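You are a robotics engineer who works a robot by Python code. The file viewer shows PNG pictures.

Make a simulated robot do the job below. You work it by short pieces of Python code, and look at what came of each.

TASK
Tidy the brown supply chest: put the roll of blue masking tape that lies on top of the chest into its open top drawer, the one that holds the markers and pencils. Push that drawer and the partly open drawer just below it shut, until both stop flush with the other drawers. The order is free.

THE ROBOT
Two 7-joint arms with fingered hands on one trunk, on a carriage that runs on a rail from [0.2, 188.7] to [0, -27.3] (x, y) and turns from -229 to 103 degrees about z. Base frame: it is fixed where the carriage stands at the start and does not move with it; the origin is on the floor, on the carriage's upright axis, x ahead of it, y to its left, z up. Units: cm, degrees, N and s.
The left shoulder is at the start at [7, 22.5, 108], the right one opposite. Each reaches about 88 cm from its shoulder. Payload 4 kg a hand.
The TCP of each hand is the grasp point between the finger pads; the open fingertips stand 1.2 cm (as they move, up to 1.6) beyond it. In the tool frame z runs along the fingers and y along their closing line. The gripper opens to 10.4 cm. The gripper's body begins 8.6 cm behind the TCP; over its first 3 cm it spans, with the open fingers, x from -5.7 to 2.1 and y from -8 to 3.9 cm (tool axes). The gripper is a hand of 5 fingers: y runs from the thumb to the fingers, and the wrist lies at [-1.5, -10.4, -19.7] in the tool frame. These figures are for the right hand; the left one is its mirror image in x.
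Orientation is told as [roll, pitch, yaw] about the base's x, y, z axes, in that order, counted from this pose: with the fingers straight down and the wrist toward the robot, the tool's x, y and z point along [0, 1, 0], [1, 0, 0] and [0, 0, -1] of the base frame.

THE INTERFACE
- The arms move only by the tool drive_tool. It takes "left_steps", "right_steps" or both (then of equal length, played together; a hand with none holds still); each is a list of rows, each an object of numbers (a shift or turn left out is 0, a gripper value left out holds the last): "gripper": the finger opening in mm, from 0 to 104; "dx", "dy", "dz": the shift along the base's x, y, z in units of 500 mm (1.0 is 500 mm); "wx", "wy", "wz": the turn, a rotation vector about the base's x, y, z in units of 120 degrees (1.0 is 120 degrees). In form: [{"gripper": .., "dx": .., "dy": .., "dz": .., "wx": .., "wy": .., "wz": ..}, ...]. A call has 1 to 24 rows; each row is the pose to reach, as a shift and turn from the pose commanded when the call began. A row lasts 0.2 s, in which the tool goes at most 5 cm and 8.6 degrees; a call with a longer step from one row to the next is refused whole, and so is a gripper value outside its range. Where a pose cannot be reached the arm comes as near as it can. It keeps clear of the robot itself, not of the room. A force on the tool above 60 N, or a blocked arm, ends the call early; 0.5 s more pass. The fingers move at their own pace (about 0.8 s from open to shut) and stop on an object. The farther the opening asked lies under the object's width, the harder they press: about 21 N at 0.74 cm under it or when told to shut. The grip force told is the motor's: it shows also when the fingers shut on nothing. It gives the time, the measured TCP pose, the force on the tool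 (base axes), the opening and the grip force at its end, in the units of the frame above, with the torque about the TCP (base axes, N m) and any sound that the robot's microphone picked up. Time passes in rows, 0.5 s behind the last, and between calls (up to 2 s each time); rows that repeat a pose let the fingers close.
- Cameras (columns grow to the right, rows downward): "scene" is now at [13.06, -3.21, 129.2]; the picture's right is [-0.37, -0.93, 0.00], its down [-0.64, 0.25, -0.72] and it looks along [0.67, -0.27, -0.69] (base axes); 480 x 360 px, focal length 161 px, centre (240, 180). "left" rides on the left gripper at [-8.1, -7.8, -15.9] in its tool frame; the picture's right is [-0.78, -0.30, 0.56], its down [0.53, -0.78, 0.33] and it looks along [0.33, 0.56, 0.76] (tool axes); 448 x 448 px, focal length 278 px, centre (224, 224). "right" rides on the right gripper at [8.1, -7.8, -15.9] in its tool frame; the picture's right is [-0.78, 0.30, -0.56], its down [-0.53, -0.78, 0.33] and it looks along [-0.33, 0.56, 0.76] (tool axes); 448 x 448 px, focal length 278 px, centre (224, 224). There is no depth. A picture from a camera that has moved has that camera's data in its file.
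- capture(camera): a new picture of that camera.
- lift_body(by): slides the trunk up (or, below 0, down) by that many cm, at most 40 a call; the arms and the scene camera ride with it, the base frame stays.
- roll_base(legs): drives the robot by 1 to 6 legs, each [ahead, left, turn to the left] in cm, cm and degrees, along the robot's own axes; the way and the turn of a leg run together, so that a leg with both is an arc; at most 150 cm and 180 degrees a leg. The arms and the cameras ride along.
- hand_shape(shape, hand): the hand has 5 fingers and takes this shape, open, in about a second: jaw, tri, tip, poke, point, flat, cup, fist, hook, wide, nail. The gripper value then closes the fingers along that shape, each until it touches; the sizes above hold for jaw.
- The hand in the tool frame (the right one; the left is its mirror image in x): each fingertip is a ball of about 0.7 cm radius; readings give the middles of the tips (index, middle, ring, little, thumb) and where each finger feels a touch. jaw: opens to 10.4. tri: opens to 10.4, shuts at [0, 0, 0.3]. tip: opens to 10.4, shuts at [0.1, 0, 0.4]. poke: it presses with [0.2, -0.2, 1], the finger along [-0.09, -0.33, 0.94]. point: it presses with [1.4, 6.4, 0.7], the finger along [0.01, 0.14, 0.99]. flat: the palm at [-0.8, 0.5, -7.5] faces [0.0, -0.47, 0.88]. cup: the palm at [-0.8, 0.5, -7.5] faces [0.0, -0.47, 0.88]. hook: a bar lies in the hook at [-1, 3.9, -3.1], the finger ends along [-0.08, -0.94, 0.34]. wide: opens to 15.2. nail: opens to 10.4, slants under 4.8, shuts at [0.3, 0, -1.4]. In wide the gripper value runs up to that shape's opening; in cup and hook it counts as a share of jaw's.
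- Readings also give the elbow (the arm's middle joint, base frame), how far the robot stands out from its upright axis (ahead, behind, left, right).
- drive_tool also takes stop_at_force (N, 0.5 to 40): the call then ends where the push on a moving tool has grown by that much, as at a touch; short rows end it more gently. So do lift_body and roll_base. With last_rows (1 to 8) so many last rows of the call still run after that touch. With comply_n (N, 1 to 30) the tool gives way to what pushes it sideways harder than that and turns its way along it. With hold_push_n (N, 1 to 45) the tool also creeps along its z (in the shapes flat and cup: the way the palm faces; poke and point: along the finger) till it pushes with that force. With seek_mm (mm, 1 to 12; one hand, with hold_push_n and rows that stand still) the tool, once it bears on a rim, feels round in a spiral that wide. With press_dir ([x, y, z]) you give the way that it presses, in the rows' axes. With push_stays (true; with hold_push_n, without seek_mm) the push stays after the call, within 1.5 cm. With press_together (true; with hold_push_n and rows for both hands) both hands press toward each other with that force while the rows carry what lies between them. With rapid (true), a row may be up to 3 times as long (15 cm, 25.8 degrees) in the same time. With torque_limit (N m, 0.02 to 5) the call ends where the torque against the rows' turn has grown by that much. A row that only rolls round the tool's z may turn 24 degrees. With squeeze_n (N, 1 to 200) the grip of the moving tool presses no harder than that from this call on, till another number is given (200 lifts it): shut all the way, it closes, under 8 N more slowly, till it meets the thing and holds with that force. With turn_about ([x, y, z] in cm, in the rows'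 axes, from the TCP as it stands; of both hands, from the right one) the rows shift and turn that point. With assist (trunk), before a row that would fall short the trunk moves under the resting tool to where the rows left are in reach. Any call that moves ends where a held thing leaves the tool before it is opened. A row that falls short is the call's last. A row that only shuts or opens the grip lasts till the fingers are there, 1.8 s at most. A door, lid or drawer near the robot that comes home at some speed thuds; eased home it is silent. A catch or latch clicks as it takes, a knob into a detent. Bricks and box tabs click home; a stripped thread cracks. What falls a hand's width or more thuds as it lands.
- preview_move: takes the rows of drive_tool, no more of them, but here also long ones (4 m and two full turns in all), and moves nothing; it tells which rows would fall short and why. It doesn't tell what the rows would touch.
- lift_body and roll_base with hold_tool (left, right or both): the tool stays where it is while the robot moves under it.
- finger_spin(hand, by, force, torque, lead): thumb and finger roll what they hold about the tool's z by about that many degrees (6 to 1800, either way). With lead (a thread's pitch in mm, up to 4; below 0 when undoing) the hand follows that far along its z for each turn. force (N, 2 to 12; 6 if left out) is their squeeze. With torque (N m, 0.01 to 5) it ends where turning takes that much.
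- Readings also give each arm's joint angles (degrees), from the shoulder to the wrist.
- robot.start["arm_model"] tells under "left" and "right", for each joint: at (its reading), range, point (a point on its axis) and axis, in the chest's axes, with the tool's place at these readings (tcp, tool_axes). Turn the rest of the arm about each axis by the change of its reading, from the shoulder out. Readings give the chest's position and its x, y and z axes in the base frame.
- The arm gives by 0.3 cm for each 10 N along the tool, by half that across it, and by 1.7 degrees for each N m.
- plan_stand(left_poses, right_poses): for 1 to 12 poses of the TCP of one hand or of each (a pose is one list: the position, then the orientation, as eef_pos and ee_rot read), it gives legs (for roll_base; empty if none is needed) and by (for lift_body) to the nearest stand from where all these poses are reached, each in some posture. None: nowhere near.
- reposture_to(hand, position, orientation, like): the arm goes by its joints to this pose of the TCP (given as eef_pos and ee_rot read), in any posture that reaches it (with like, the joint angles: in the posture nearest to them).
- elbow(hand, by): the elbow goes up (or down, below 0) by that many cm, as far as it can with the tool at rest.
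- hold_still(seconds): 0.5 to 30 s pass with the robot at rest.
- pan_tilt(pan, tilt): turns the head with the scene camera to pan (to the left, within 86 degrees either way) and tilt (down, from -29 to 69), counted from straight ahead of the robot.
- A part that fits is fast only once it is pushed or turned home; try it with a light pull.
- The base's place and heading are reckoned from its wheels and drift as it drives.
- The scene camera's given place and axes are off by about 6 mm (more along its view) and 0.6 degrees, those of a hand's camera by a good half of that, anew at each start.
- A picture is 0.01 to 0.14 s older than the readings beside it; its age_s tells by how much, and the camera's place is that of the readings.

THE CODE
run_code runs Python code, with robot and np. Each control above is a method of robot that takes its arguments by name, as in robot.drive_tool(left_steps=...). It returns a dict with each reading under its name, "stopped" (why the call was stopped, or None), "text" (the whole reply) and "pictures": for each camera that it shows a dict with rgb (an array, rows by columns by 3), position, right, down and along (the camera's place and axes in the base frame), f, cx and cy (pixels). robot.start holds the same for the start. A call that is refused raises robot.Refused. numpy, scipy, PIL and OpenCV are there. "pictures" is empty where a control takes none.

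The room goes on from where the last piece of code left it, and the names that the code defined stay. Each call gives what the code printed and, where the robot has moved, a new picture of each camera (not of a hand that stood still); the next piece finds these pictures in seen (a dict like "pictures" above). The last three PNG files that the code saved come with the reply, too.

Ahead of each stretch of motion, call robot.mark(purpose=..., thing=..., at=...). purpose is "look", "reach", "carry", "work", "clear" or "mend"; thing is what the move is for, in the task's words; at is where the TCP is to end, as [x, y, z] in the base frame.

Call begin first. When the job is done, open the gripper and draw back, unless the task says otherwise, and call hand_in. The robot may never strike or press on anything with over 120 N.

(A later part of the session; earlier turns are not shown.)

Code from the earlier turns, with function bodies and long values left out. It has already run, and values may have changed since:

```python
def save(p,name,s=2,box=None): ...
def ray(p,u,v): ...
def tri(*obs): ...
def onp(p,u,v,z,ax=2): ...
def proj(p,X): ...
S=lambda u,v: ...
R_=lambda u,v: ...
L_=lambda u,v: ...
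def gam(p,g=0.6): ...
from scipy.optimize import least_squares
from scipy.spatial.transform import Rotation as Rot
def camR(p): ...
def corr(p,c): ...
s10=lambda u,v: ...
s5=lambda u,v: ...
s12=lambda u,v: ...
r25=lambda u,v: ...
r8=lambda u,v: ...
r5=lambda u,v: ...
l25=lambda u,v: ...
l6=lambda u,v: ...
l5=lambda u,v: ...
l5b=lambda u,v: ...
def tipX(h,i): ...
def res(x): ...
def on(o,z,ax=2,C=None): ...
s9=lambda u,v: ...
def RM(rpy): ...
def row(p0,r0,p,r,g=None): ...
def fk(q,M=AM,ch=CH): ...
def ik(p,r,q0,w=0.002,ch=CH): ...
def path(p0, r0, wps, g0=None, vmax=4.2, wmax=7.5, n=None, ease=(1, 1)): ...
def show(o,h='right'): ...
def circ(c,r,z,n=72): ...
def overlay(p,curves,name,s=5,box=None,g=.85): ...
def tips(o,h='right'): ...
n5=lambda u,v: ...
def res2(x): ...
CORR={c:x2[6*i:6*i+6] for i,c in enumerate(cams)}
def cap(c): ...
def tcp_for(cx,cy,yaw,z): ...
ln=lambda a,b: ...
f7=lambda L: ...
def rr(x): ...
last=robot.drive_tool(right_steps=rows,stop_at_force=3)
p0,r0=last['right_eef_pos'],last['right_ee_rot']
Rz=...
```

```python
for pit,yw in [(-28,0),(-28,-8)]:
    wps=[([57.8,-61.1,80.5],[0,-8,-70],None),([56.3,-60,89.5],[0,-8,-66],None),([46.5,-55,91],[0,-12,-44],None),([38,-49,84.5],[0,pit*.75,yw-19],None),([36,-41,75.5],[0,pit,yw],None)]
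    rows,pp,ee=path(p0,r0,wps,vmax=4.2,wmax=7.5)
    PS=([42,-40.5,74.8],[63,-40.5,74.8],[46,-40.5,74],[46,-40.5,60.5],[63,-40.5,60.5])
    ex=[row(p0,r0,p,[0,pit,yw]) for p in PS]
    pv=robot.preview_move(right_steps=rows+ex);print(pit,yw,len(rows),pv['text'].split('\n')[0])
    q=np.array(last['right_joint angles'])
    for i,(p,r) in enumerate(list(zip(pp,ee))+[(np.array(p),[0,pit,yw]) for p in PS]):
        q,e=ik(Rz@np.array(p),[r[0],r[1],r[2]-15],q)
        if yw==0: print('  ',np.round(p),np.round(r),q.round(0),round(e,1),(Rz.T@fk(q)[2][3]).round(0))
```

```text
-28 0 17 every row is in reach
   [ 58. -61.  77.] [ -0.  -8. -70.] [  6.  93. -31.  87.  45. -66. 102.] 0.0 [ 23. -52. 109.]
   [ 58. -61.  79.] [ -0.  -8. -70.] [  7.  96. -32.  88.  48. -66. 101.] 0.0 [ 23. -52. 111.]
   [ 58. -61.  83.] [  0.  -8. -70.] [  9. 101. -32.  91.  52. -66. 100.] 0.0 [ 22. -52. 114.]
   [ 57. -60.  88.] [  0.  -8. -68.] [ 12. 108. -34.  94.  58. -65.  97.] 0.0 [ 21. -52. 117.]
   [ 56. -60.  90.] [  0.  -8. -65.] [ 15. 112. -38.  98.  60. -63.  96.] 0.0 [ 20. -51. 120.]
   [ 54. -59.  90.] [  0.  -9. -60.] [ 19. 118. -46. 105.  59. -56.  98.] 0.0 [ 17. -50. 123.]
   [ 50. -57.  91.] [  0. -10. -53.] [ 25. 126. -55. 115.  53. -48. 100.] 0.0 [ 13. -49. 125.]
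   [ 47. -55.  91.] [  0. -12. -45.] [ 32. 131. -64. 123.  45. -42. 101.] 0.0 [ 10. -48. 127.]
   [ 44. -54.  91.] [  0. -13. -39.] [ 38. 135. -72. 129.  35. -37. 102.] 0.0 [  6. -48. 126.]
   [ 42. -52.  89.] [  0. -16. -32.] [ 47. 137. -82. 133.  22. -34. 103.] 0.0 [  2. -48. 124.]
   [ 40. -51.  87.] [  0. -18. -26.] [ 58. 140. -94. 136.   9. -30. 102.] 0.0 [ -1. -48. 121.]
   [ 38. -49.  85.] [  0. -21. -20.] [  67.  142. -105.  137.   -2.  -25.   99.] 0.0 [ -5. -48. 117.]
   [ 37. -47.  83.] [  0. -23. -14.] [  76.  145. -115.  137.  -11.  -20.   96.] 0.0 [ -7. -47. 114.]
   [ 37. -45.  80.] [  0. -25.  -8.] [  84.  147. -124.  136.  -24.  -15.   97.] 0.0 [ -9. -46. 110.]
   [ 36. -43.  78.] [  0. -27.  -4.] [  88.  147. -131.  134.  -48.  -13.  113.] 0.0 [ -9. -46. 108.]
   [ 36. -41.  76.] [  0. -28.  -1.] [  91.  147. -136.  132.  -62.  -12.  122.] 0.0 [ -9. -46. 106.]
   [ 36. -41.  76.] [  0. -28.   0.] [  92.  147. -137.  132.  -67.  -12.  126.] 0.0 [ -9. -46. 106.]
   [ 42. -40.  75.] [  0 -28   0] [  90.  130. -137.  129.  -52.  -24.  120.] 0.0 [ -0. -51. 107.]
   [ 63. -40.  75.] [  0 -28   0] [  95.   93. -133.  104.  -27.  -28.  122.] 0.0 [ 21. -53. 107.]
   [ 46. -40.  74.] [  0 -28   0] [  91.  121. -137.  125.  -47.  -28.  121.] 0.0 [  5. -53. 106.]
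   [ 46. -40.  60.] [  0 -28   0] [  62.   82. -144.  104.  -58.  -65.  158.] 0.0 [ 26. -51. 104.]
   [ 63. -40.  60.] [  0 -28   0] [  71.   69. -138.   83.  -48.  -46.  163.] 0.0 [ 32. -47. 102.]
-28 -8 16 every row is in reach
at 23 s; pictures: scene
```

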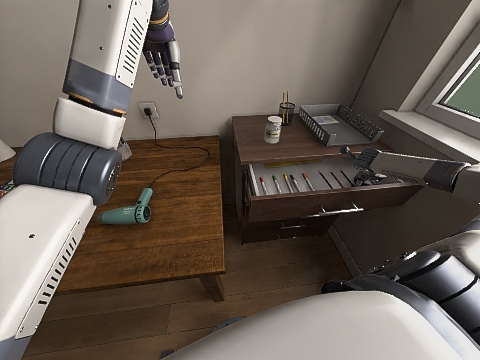

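```python
pit,yw=-28,0
wps=[([57.8,-61.1,80.5],[0,-8,-70],22),([56.3,-60,89.5],[0,-8,-66],22),([46.5,-55,91],[0,-12,-44],22),([38,-49,84.5],[0,pit*.75,yw-19],22),([36,-41,75.5],[0,pit,yw],22)]
rows,pp,ee=path(p0,r0,wps,g0=22,vmax=4.2,wmax=7.5)
rows=[dict(gripper=22)]+rows
pv=robot.preview_move(right_steps=rows+[row(p0,r0,p,[0,pit,yw]) for p in PS]);print(len(rows),pv['text'])
assert 'every row is in reach' in pv['text']
robot.mark(purpose='clear',thing='roll of blue masking tape',at=[36,-41,75.5])
last=robot.drive_tool(right_steps=rows);show(last)
save(gam(cap('scene'),.65),'s.png',5,(220,90,440,260))
```

```text
18 every row is in reach
right fingertips at the last pose, as now bent (base frame): [[64.0, -40.5, 60.7], [60.0, -41.5, 65.7], [59.6, -43.1, 66.1], [59.2, -44.3, 66.6], [62.0, -40.5, 59.7]]
stopped None
time_s 27.5
right_eef_pos [35.92, -41.08, 75.38]
right_ee_rot [0.3, -28.0, -0.1]
right_ft_force [0.5, -0.5, -0.4]
right_moment [-0.03, 0.03, 0.0]
right_width 2.55
right_grasp_force 0.1
right_fingertips [[0.04, 1.97, 0.44], [-0.98, -0.42, -4.73], [-2.48, -0.72, -5.47], [-3.6, -0.8, -6.19], [0.01, -2.03, 0.3]]
right_joint angles [91.2, 146.8, -137.0, 132.0, -68.4, -11.7, 128.1]
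right_elbow [-9.06, -45.86, 105.84]
chest position [0.14, -0.0, 107.8]
  * right joints allow a turn about the tool's z of [50.0, 0.0]
at 27 s; pictures: scene, right, s.png
```

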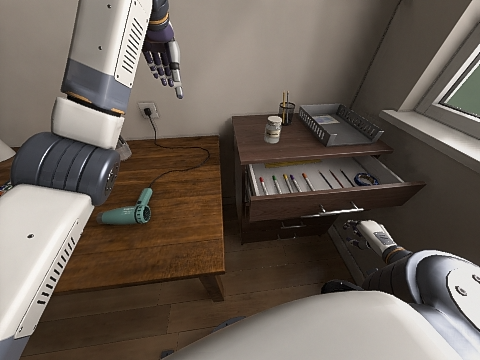

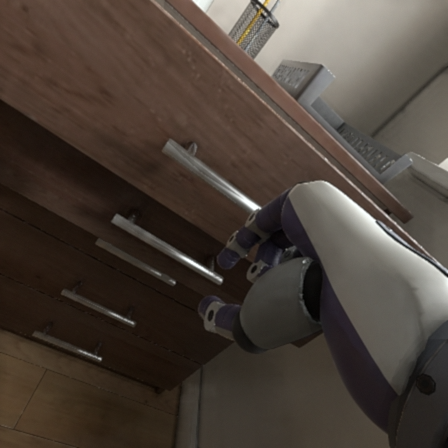

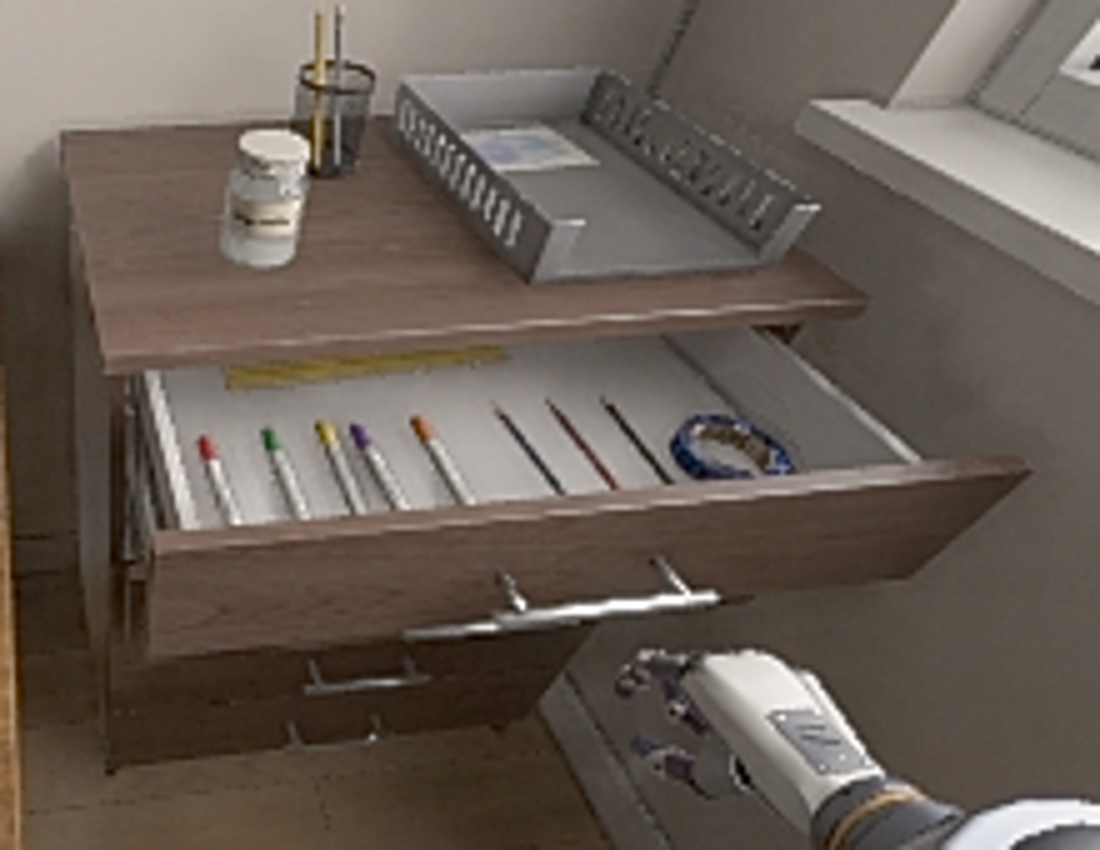

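```python
p5=corr(seen['right'],CORR['right'])
save(gam(p5,.55),'r.png',4,(0,110,280,410))
```

```text
at 27 s; pictures: r.png
```

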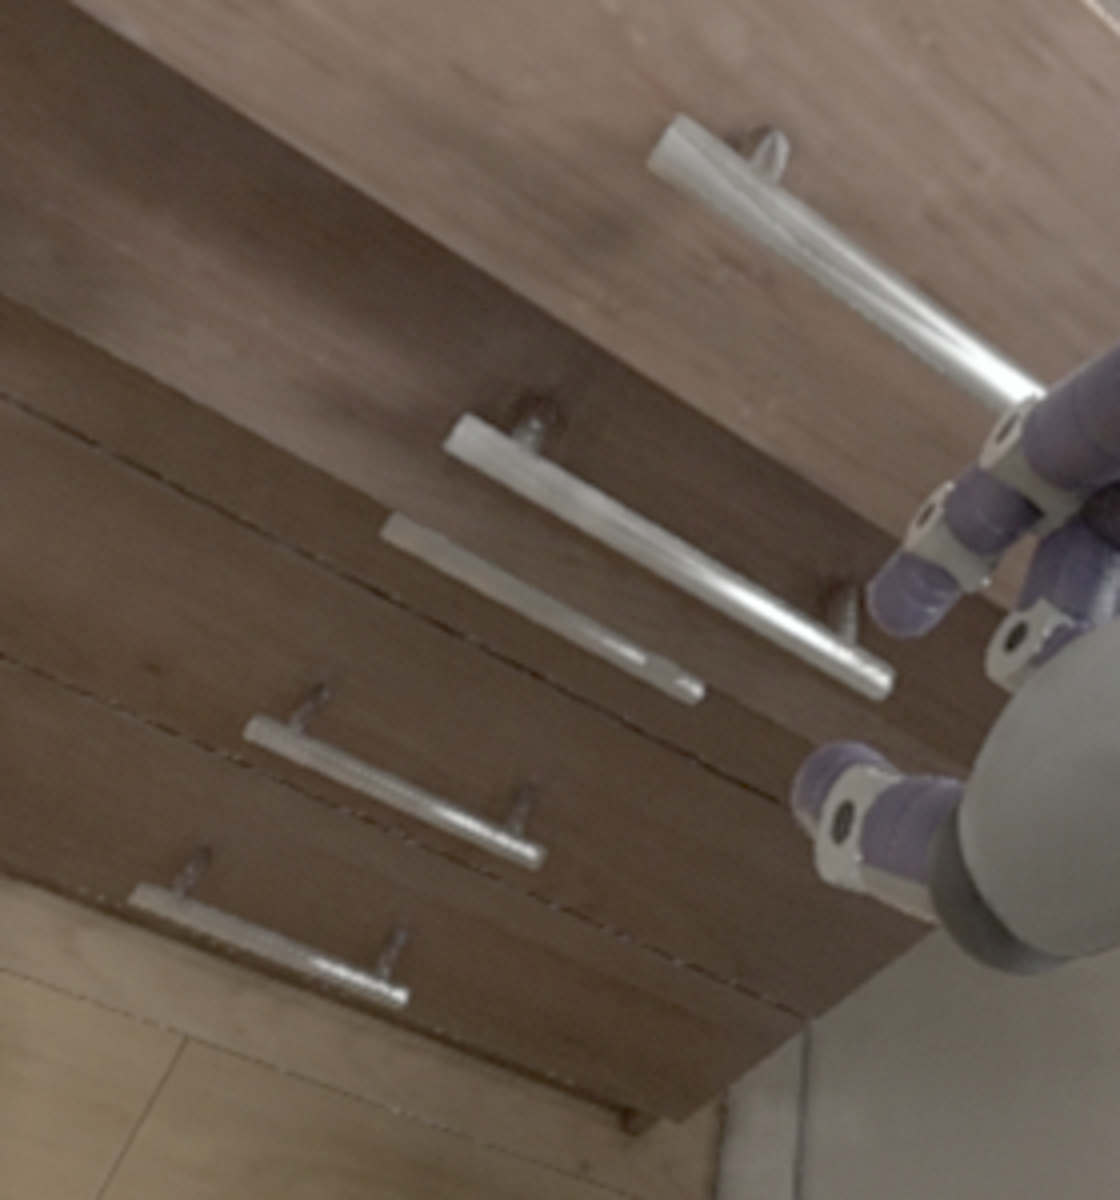

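```python
s5c=corr(seen['scene'],CORR['scene'])
h4=lambda u,v:(p5,u/4,110+v/4)
sc=lambda u,v:(s5c,220+u/5,90+v/5)
H={1:[(664,141),None],2:[(455,432),(886,685)],3:[(388,526),(701,693)],4:[(251,728),(542,857)],5:[(136,895),(406,998)]}
for k,(a,b) in H.items():
    out=[k]
    if b:
        # bar along y, 16.8 long
        def f(x): return np.r_[proj(p5,[x[0],x[1]+8.4,x[2]])-h4(*a)[1:],proj(p5,[x[0],x[1]-8.4,x[2]])-h4(*b)[1:]]
        s=least_squares(f,[55,-41,50]);out+=[s.x.round(1),s.fun.round(1),onp(*h4(*b),-49.8,1)]
    print(out)
print('h1L',tri(h4(664,141),sc(497,617)))
print('h2L',tri(h4(455,432),sc(405,636)))
print('h4',tri(h4(251,728),sc(305,690)),tri(h4(542,857),sc(429,679)))
print('bottom edge drawer1',onp(*h4(480,275),46.4,0),'drawer2',onp(*h4(200,405),54.7,0))
print('seams',onp(*h4(200,490),67,0),onp(*h4(200,745),67,0))
print('corner',onp(*h4(815,1020),-74.7,1),onp(*h4(683,1123),-74.7,1))
```

```text
[1]
[2, array([ 50.5, -41.3,  64.3]), array([ 0. , -0.1, -0. ,  0.1]), array([ 50.8, -49.8,  64.1])]
[3, array([ 62.4, -41.3,  49. ]), array([ 0.2, -0.4, -0.2,  0.4]), array([ 62.7, -49.8,  48.9])]
[4, array([ 62.6, -41.3,  32.6]), array([ 0.2, -0.5, -0.3,  0.6]), array([ 62.8, -49.8,  32.5])]
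[5, array([ 62.6, -41.3,  15.3]), array([ 0.2, -0.4, -0.2,  0.5]), array([ 62.9, -49.8,  14.9])]
h1L (array([ 43. , -33. ,  78.6]), [0.05, 0.05])
h2L (array([ 50.6, -32.9,  64.3]), [0.05, 0.05])
h4 (array([ 63. , -33. ,  32.1]), [0.14, 0.14]) (array([ 62.2, -49.5,  33.1]), [0.09, 0.09])
bottom edge drawer1 [ 46.4 -31.3  71.8] drawer2 [ 54.7 -25.6  56.6]
seams [ 67.  -24.8  41. ] [ 67.  -31.2  23.5]
corner [ 66.3 -74.7  24.5] [ 66.1 -74.7   7.6]
at 27 s; pictures: none, as the robot has not moved
```

```python
robot.mark(purpose='reach',thing='top drawer',at=[41.5,-40.5,74.6])
last=robot.hand_shape(shape='fist',hand='right');show(last)
p6=cap('right');s6=cap('scene')
Rt=RM(last['right_ee_rot']);tc=np.array(last['right_eef_pos'])
pts=[tc+Rt@np.array(v) for v in ([1,3,-7.3],[1,0.7,-3.1])]
overlay(p6,[([t],'lime') for t in tips(last)]+[([t],'red') for t in pts],'r.png',4,(150,130,400,400),g=.7)
overlay(s6,[([t],'lime') for t in tips(last)]+[([t],'red') for t in pts],'s.png',10,(310,190,410,270),g=.7)
```

```text
stopped None
time_s 29.1
right_eef_pos [35.91, -41.07, 75.35]
right_ee_rot [0.3, -28.0, -0.1]
right_ft_force [0.1, 0.4, -0.2]
right_moment [0.01, -0.03, 0.02]
right_width 0.01
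right_grasp_force 0.1
right_fingertips [[0.49, -0.58, -5.32], [-1.0, -0.66, -5.49], [-2.49, -1.01, -5.78], [-3.57, -1.06, -6.16], [2.14, 2.01, -1.99]]
right_joint angles [91.1, 146.8, -136.9, 132.1, -68.2, -11.8, 128.0]
right_elbow [-9.29, -46.12, 105.86]
chest position [0.1, 0.03, 107.79]
at 29 s; pictures: scene, right, r.png, s.png
```

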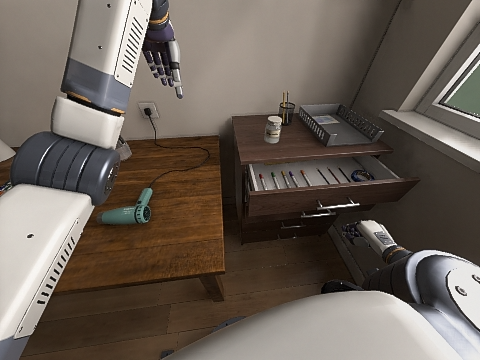

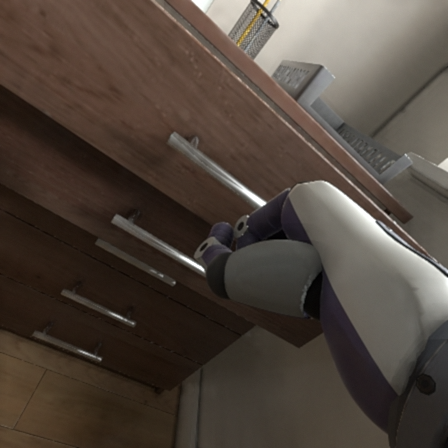

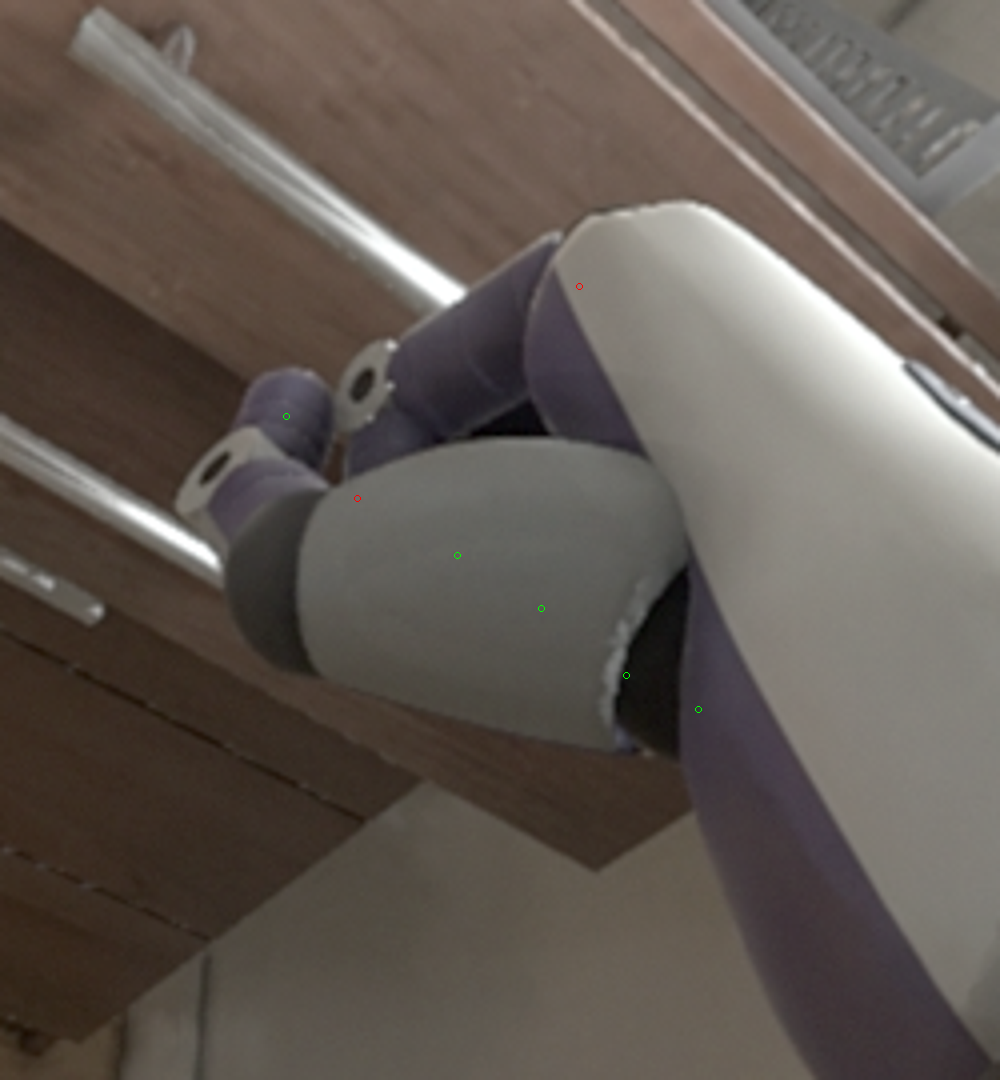

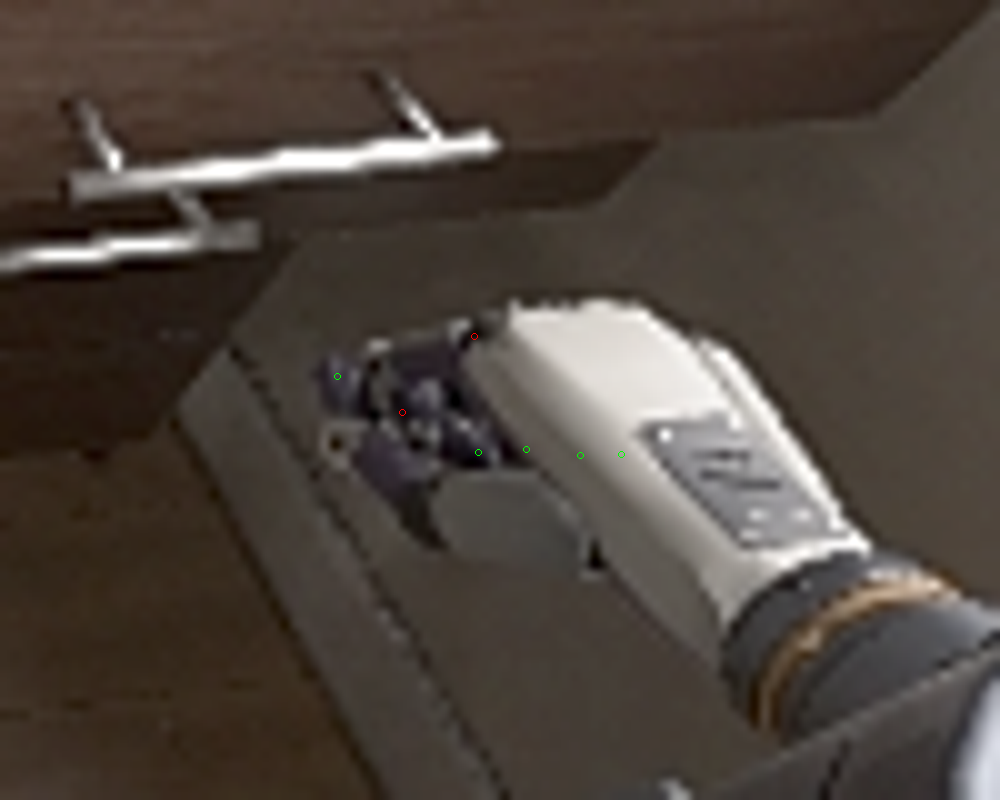

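```python
print('h1L',tri((p6,150+88/4,130+31/4),(s6,310+72/10,190+187/10)))
print('PIP',tri((p6,150+363/4,130+383/4),(s6,310+373/10,190+370/10)),'thumb IP',tri((p6,150+215/4,130+468/4),(s6,310+338/10,190+442/10)))
p0,r0=last['right_eef_pos'],last['right_ee_rot']
rows,pp,ee=path(p0,r0,[([41.5,-40.3,73.9],[0,-28,0],None),([57.5,-40.3,73.9],[0,-28,0],None)],vmax=1.3)
pv=robot.preview_move(right_steps=rows+[row(p0,r0,p,[0,-28,0]) for p in ([62,-40.3,73.9],[46,-40.3,73],[46,-40.3,59.5],[62,-40.3,59.5])]);print(len(rows),pv['text'])
print(pp.round(1))
save(gam(s6,.65),'s.png',5,(220,90,440,260))
```

```text
h1L (array([ 45. , -33. ,  78.7]), [0.02, 0.02])
PIP (array([ 36.1, -39.2,  79.6]), [0.07, 0.07]) thumb IP (array([ 34.6, -37.8,  77.8]), [0.01, 0.01])
19 every row is in reach
right fingertips at the last pose, as now bent (base frame): [[59.0, -39.8, 64.1], [58.9, -41.3, 64.3], [58.5, -42.8, 64.3], [58.3, -43.9, 64.6], [62.9, -38.2, 62.4]]
[[ 36.2 -41.   75.3]
 [ 36.9 -40.9  75. ]
 [ 38.2 -40.6  74.5]
 [ 39.5 -40.4  74.2]
 [ 40.8 -40.3  73.9]
 [ 42.1 -40.3  73.9]
 [ 43.4 -40.3  73.9]
 [ 44.7 -40.3  73.9]
 [ 46.  -40.3  73.9]
 [ 47.4 -40.3  73.9]
 [ 48.7 -40.3  73.9]
 [ 50.  -40.3  73.9]
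 [ 51.4 -40.3  73.9]
 [ 52.7 -40.3  73.9]
 [ 54.1 -40.3  73.9]
 [ 55.4 -40.3  73.9]
 [ 56.6 -40.3  73.9]
 [ 57.3 -40.3  73.9]
 [ 57.5 -40.3  73.9]]
at 29 s; pictures: scene, s.png
```

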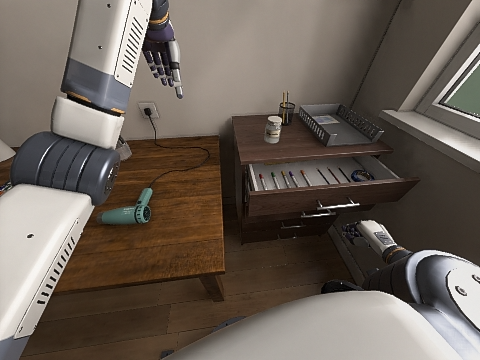

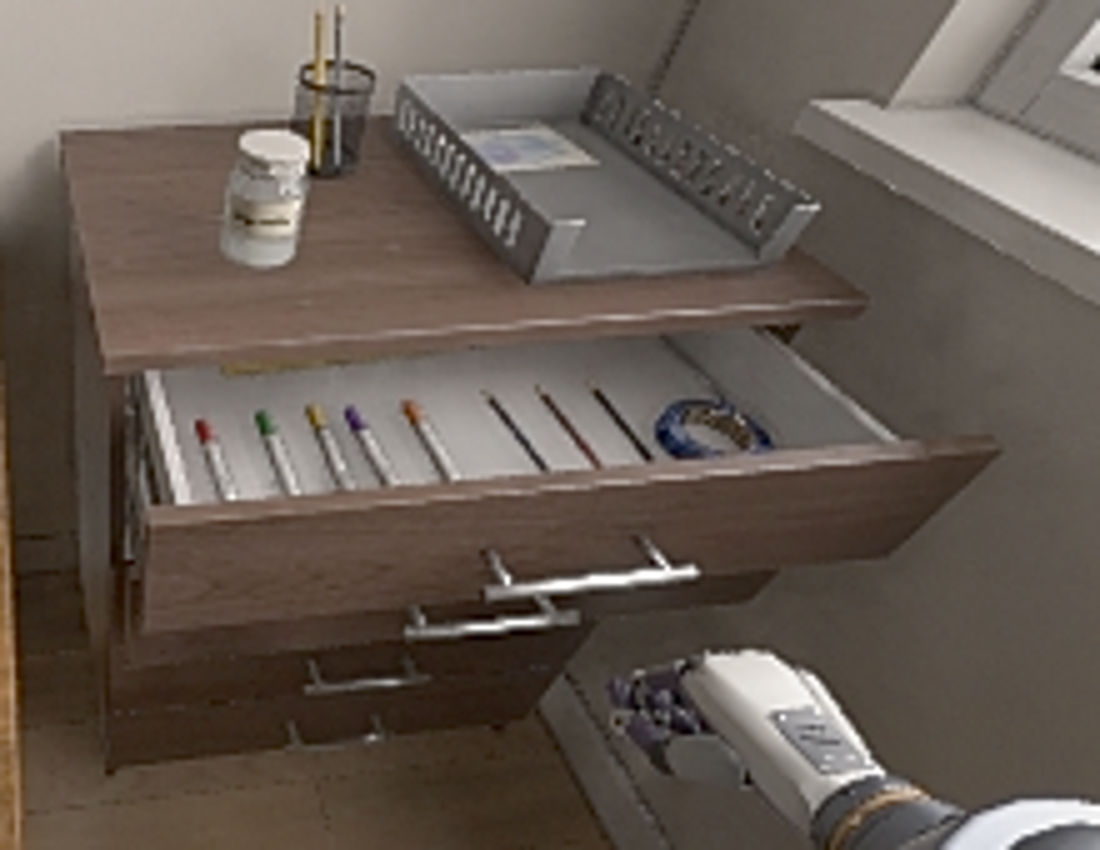

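```python
rows,pp,ee=path(p0,r0,[([42.5,-40.3,73.4],[0,-28,0],None),([58,-40.3,73.4],[0,-28,0],None)],vmax=1.4)
pv=robot.preview_move(right_steps=rows);assert 'every row is in reach' in pv['text']
robot.mark(purpose='work',thing='top drawer',at=[60.8,-40.3,73.4])
last=robot.drive_tool(right_steps=rows);show(last)
if last['stopped'] is None and np.linalg.norm(last['right_ft_force'])<25:
    f0=last['right_ft_force']
    last=robot.drive_tool(right_steps=[dict(dx=0.35*i/50) for i in range(1,14)],stop_at_force=12);show(last)
```

```text
stopped None
time_s 33.2
right_eef_pos [57.97, -40.33, 73.53]
right_ee_rot [-0.1, -28.2, 0.0]
right_ft_force [-3.8, 0.6, -0.7]
right_moment [0.02, -0.19, -0.03]
right_width 0.01
right_grasp_force 0.1
right_fingertips [[0.51, -0.47, -5.72], [-0.99, -0.74, -5.64], [-2.52, -0.97, -6.19], [-3.73, -0.94, -6.72], [2.07, 1.72, -2.0]]
right_joint angles [89.1, 97.7, -132.2, 109.9, -35.7, -31.9, 126.6]
right_elbow [18.45, -53.36, 107.15]
chest position [-0.05, -0.03, 108.36]
  * right_touch [None, [-0.99, 3.12, -3.66], None, None, None]
  * right joints allow a turn about the tool's z of [110.0, -20.0]
stopped stopped in row 13 (right hand): the force on the tool changed by as much as was asked; the commanded pose now lies on the row's line, as far along as the tool got
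time_s 36.2
right_eef_pos [61.36, -40.47, 73.53]
right_ee_rot [-0.1, -28.4, 0.0]
right_ft_force [-6.1, -0.2, -2.0]
right_moment [0.05, -0.35, -0.05]
right_width 9.6
right_grasp_force 0.1
right_fingertips [[0.61, -0.57, -5.81], [-0.97, -0.67, -5.88], [-2.52, -0.97, -6.19], [-3.73, -0.94, -6.72], [1.96, 1.79, -1.87]]
right_joint angles [87.5, 92.1, -130.3, 104.3, -34.5, -31.3, 129.6]
right_elbow [21.91, -52.4, 107.38]
chest position [-0.04, 0.0, 108.73]
  * right_touch [None, [-0.93, 3.17, -3.78], None, None, None]
  * right joints allow a turn about the tool's z of [110.0, -20.0]
  * heard click
  * stopped in row 13 (right hand) the force on the tool changed by as much as was asked; the commanded pose now lies on the row's line, as far along as the tool got
at 36 s; pictures: scene, right
```

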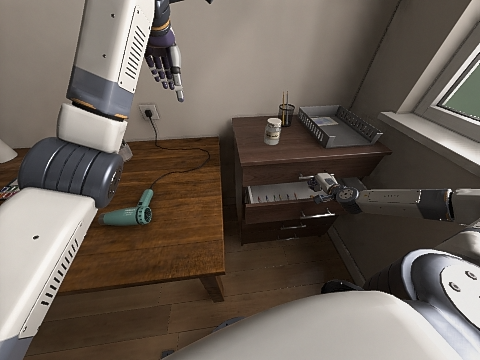

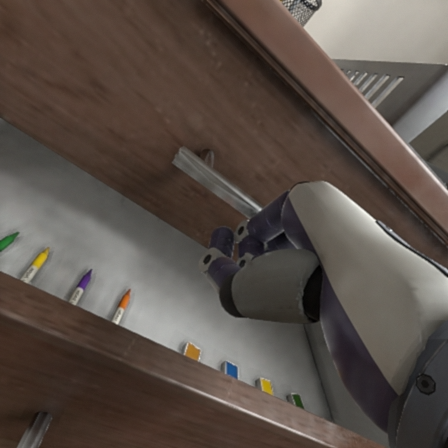

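```python
p0,r0=last['right_eef_pos'],last['right_ee_rot']
E=[0,-28,0]
rowsA,pp,ee=path(p0,r0,[([52,-40.4,73.4],E,None),([46,-40.3,68],E,None),([45.3,-40.3,61.5],E,None),([48,-40.3,59.1],E,None)],vmax=3.0,ease=(1,0))
# slow down toward the handle, then go on pushing at about 7 cm/s
xs=[49.2,50.4,51.8,53.2,54.6,56.0,57.3,58.2,58.6]
rows=rowsA+[row(p0,r0,[x_,-40.3,59.0],E) for x_ in xs]
print(pp.round(1))
pv=robot.preview_move(right_steps=rows+[row(p0,r0,[62.5,-40.3,59],E)]);print(len(rows),pv['text'])
assert 'every row is in reach' in pv['text']
robot.mark(purpose='work',thing='partly open drawer just below',at=[61.4,-40.3,59])
last=robot.drive_tool(right_steps=rows);show(last)
if last['stopped'] is None and np.linalg.norm(last['right_ft_force'])<20:
    last=robot.drive_tool(right_steps=[dict(dx=0.35*i/50) for i in range(1,14)],stop_at_force=12);show(last)
```

```text
[[ 60.7 -40.5  73.5]
 [ 58.9 -40.5  73.5]
 [ 56.  -40.4  73.5]
 [ 53.3 -40.4  73.4]
 [ 50.8 -40.4  73.1]
 [ 48.2 -40.3  71.4]
 [ 46.3 -40.3  68.9]
 [ 45.7 -40.3  66.4]
 [ 45.4 -40.3  63.4]
 [ 45.5 -40.3  60.9]
 [ 48.  -40.3  59.1]]
20 every row is in reach
right fingertips at the last pose, as now bent (base frame): [[59.5, -39.6, 64.0], [59.4, -41.2, 63.9], [58.9, -42.7, 64.1], [58.7, -43.9, 64.6], [63.4, -38.1, 61.6]]
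stopped None
time_s 40.8
right_eef_pos [58.28, -40.19, 58.87]
right_ee_rot [-0.2, -28.0, 0.3]
right_ft_force [-10.7, 0.2, -2.1]
right_moment [0.01, -0.48, -0.08]
right_width 9.6
right_grasp_force 0.0
right_fingertips [[0.61, -0.57, -5.81], [-0.95, -0.7, -5.69], [-2.52, -1.02, -6.2], [-3.73, -0.94, -6.72], [1.96, 1.79, -1.87]]
right_joint angles [49.6, 73.6, -116.2, 86.1, -53.2, -47.5, 157.7]
right_elbow [28.38, -49.0, 100.69]
chest position [-0.03, -0.11, 108.49]
  * right_touch [None, [-1.03, 3.29, -3.98], None, None, None]
  * right joints allow a turn about the tool's z of [280.0, -50.0]
stopped stopped in row 12 (right hand): the force on the tool changed by as much as was asked; the commanded pose now lies on the row's line, as far along as the tool got
time_s 43.7
right_eef_pos [61.35, -40.21, 58.75]
right_ee_rot [0.0, -28.4, 0.0]
right_ft_force [-8.4, -0.1, -4.3]
right_moment [0.02, -0.41, -0.08]
right_width 9.6
right_grasp_force 0.1
right_fingertips [[0.61, -0.57, -5.81], [-0.95, -0.62, -5.71], [-2.52, -1.02, -6.2], [-3.73, -0.94, -6.72], [1.96, 1.79, -1.87]]
right_joint angles [50.6, 70.4, -115.3, 80.4, -52.8, -44.7, 159.4]
right_elbow [29.95, -47.97, 99.68]
chest position [-0.04, 0.06, 108.87]
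  * right_touch [None, [-1.0, 3.48, -4.2], None, None, None]
  * right joints allow a turn about the tool's z of [270.0, -30.0]
  * heard click
  * stopped in row 12 (right hand) the force on the tool changed by as much as was asked; the commanded pose now lies on the row's line, as far along as the tool got
at 44 s; pictures: scene, right
```

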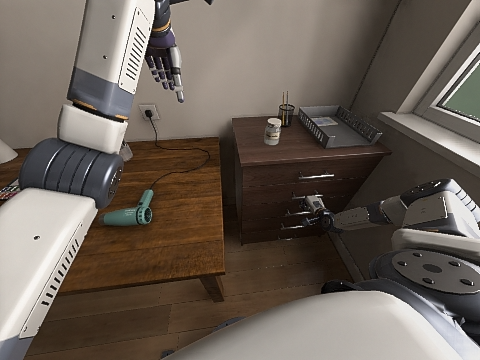

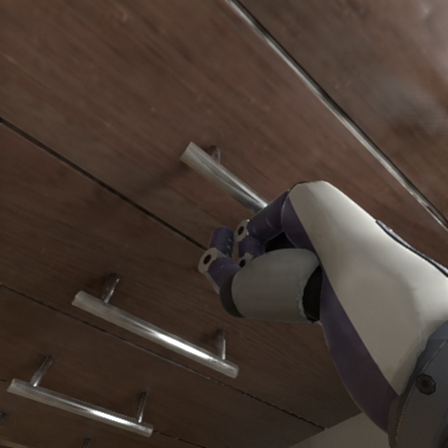

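```python
p0,r0=last['right_eef_pos'],last['right_ee_rot']
rows,pp,ee=path(p0,r0,[([54,-40.3,60.5],E,None),([43,-41,73],E,None)],vmax=3.6)
pv=robot.preview_move(right_steps=rows);print(len(rows),pv['text'])
assert 'every row is in reach' in pv['text']
robot.mark(purpose='clear',thing='partly open drawer just below',at=[43,-41,73])
last=robot.drive_tool(right_steps=rows);show(last)
last=robot.hand_shape(shape='jaw',hand='right');show(last)
p7=cap('right');s7=cap('scene')
cv=[([[62.8,y,z]],'red') for z in (78.7,64.3,48.9,32.5,15.1) for y in (-32.95,-49.75)]
overlay(p7,cv,'r.png',3.5,(0,80,320,420),g=.6)
save(gam(s7,.6),'s.png',6,(220,80,410,260))
```

```text
10 every row is in reach
right fingertips at the last pose, as now bent (base frame): [[40.2, -40.4, 78.3], [40.2, -42.0, 78.1], [39.5, -43.5, 78.5], [39.3, -44.7, 78.8], [44.0, -38.9, 75.9]]
stopped None
time_s 46.1
right_eef_pos [43.32, -40.84, 73.43]
right_ee_rot [-0.1, -27.4, 0.0]
right_ft_force [-0.1, 0.1, -0.1]
right_moment [0.04, 0.01, -0.01]
right_width 9.6
right_grasp_force 0.1
right_fingertips [[0.61, -0.57, -5.81], [-0.89, -0.73, -5.71], [-2.52, -1.02, -6.2], [-3.73, -0.94, -6.72], [1.96, 1.79, -1.87]]
right_joint angles [47.5, 108.5, -114.9, 124.9, -60.3, -48.4, 147.3]
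right_elbow [13.99, -53.55, 113.96]
chest position [-0.12, -0.07, 108.57]
  * right joints allow a turn about the tool's z of [80.0, -170.0]
stopped None
time_s 47.0
right_eef_pos [43.36, -40.84, 73.39]
right_ee_rot [0.0, -27.4, 0.1]
right_ft_force [-0.7, -0.2, 0.4]
right_moment [-0.02, 0.01, 0.01]
right_width 9.47
right_grasp_force 0.0
right_fingertips [[0.55, 5.5, 0.36], [-1.03, 5.1, 0.4], [-2.83, 5.45, 0.16], [-4.33, 4.73, -1.36], [0.11, -5.65, 0.23]]
right_joint angles [47.5, 108.4, -114.9, 124.8, -60.4, -48.4, 147.4]
right_elbow [14.24, -53.49, 114.17]
chest position [-0.12, -0.07, 108.57]
at 47 s; pictures: scene, right, r.png, s.png
```

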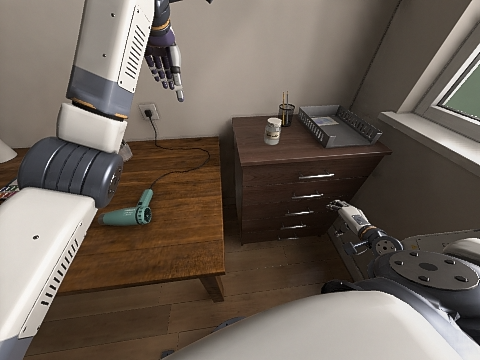

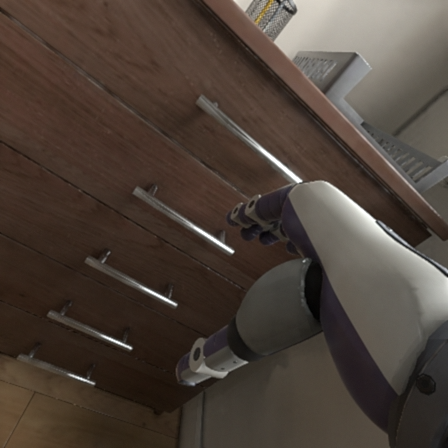

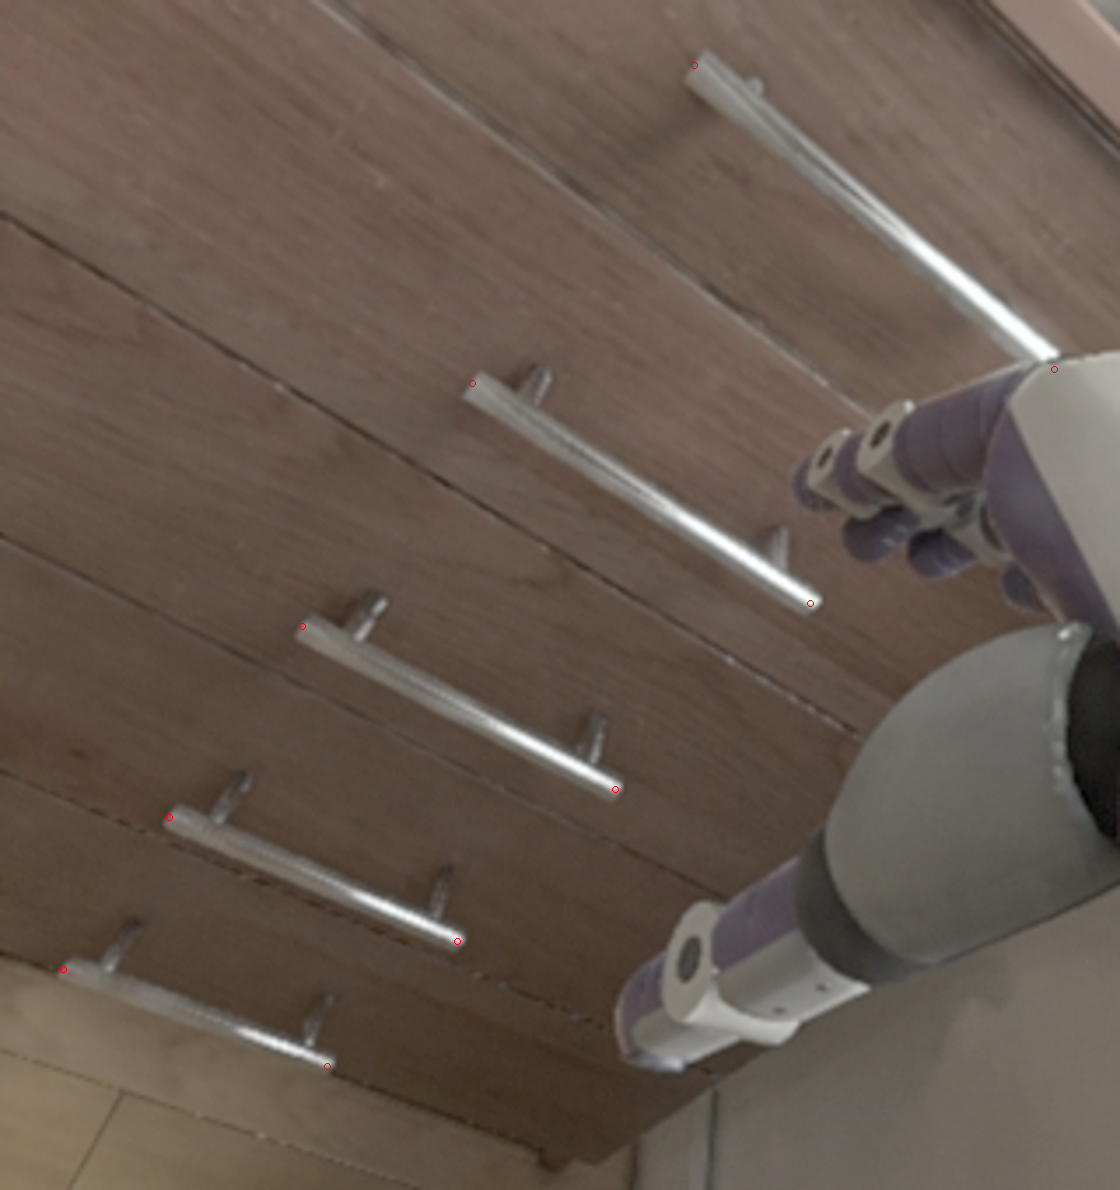

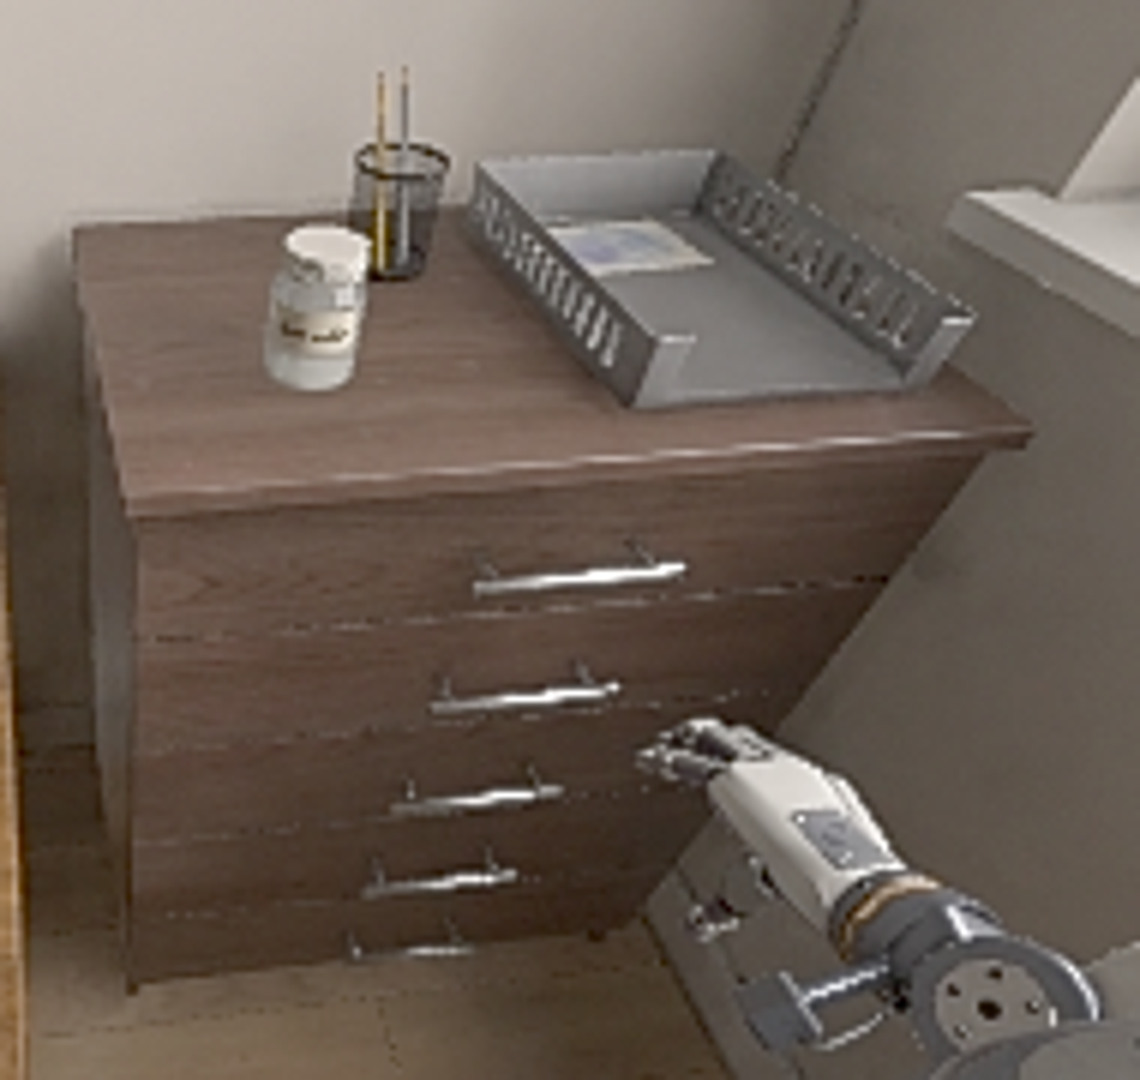

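Request:
hand_in()

```text
Handed in.
```

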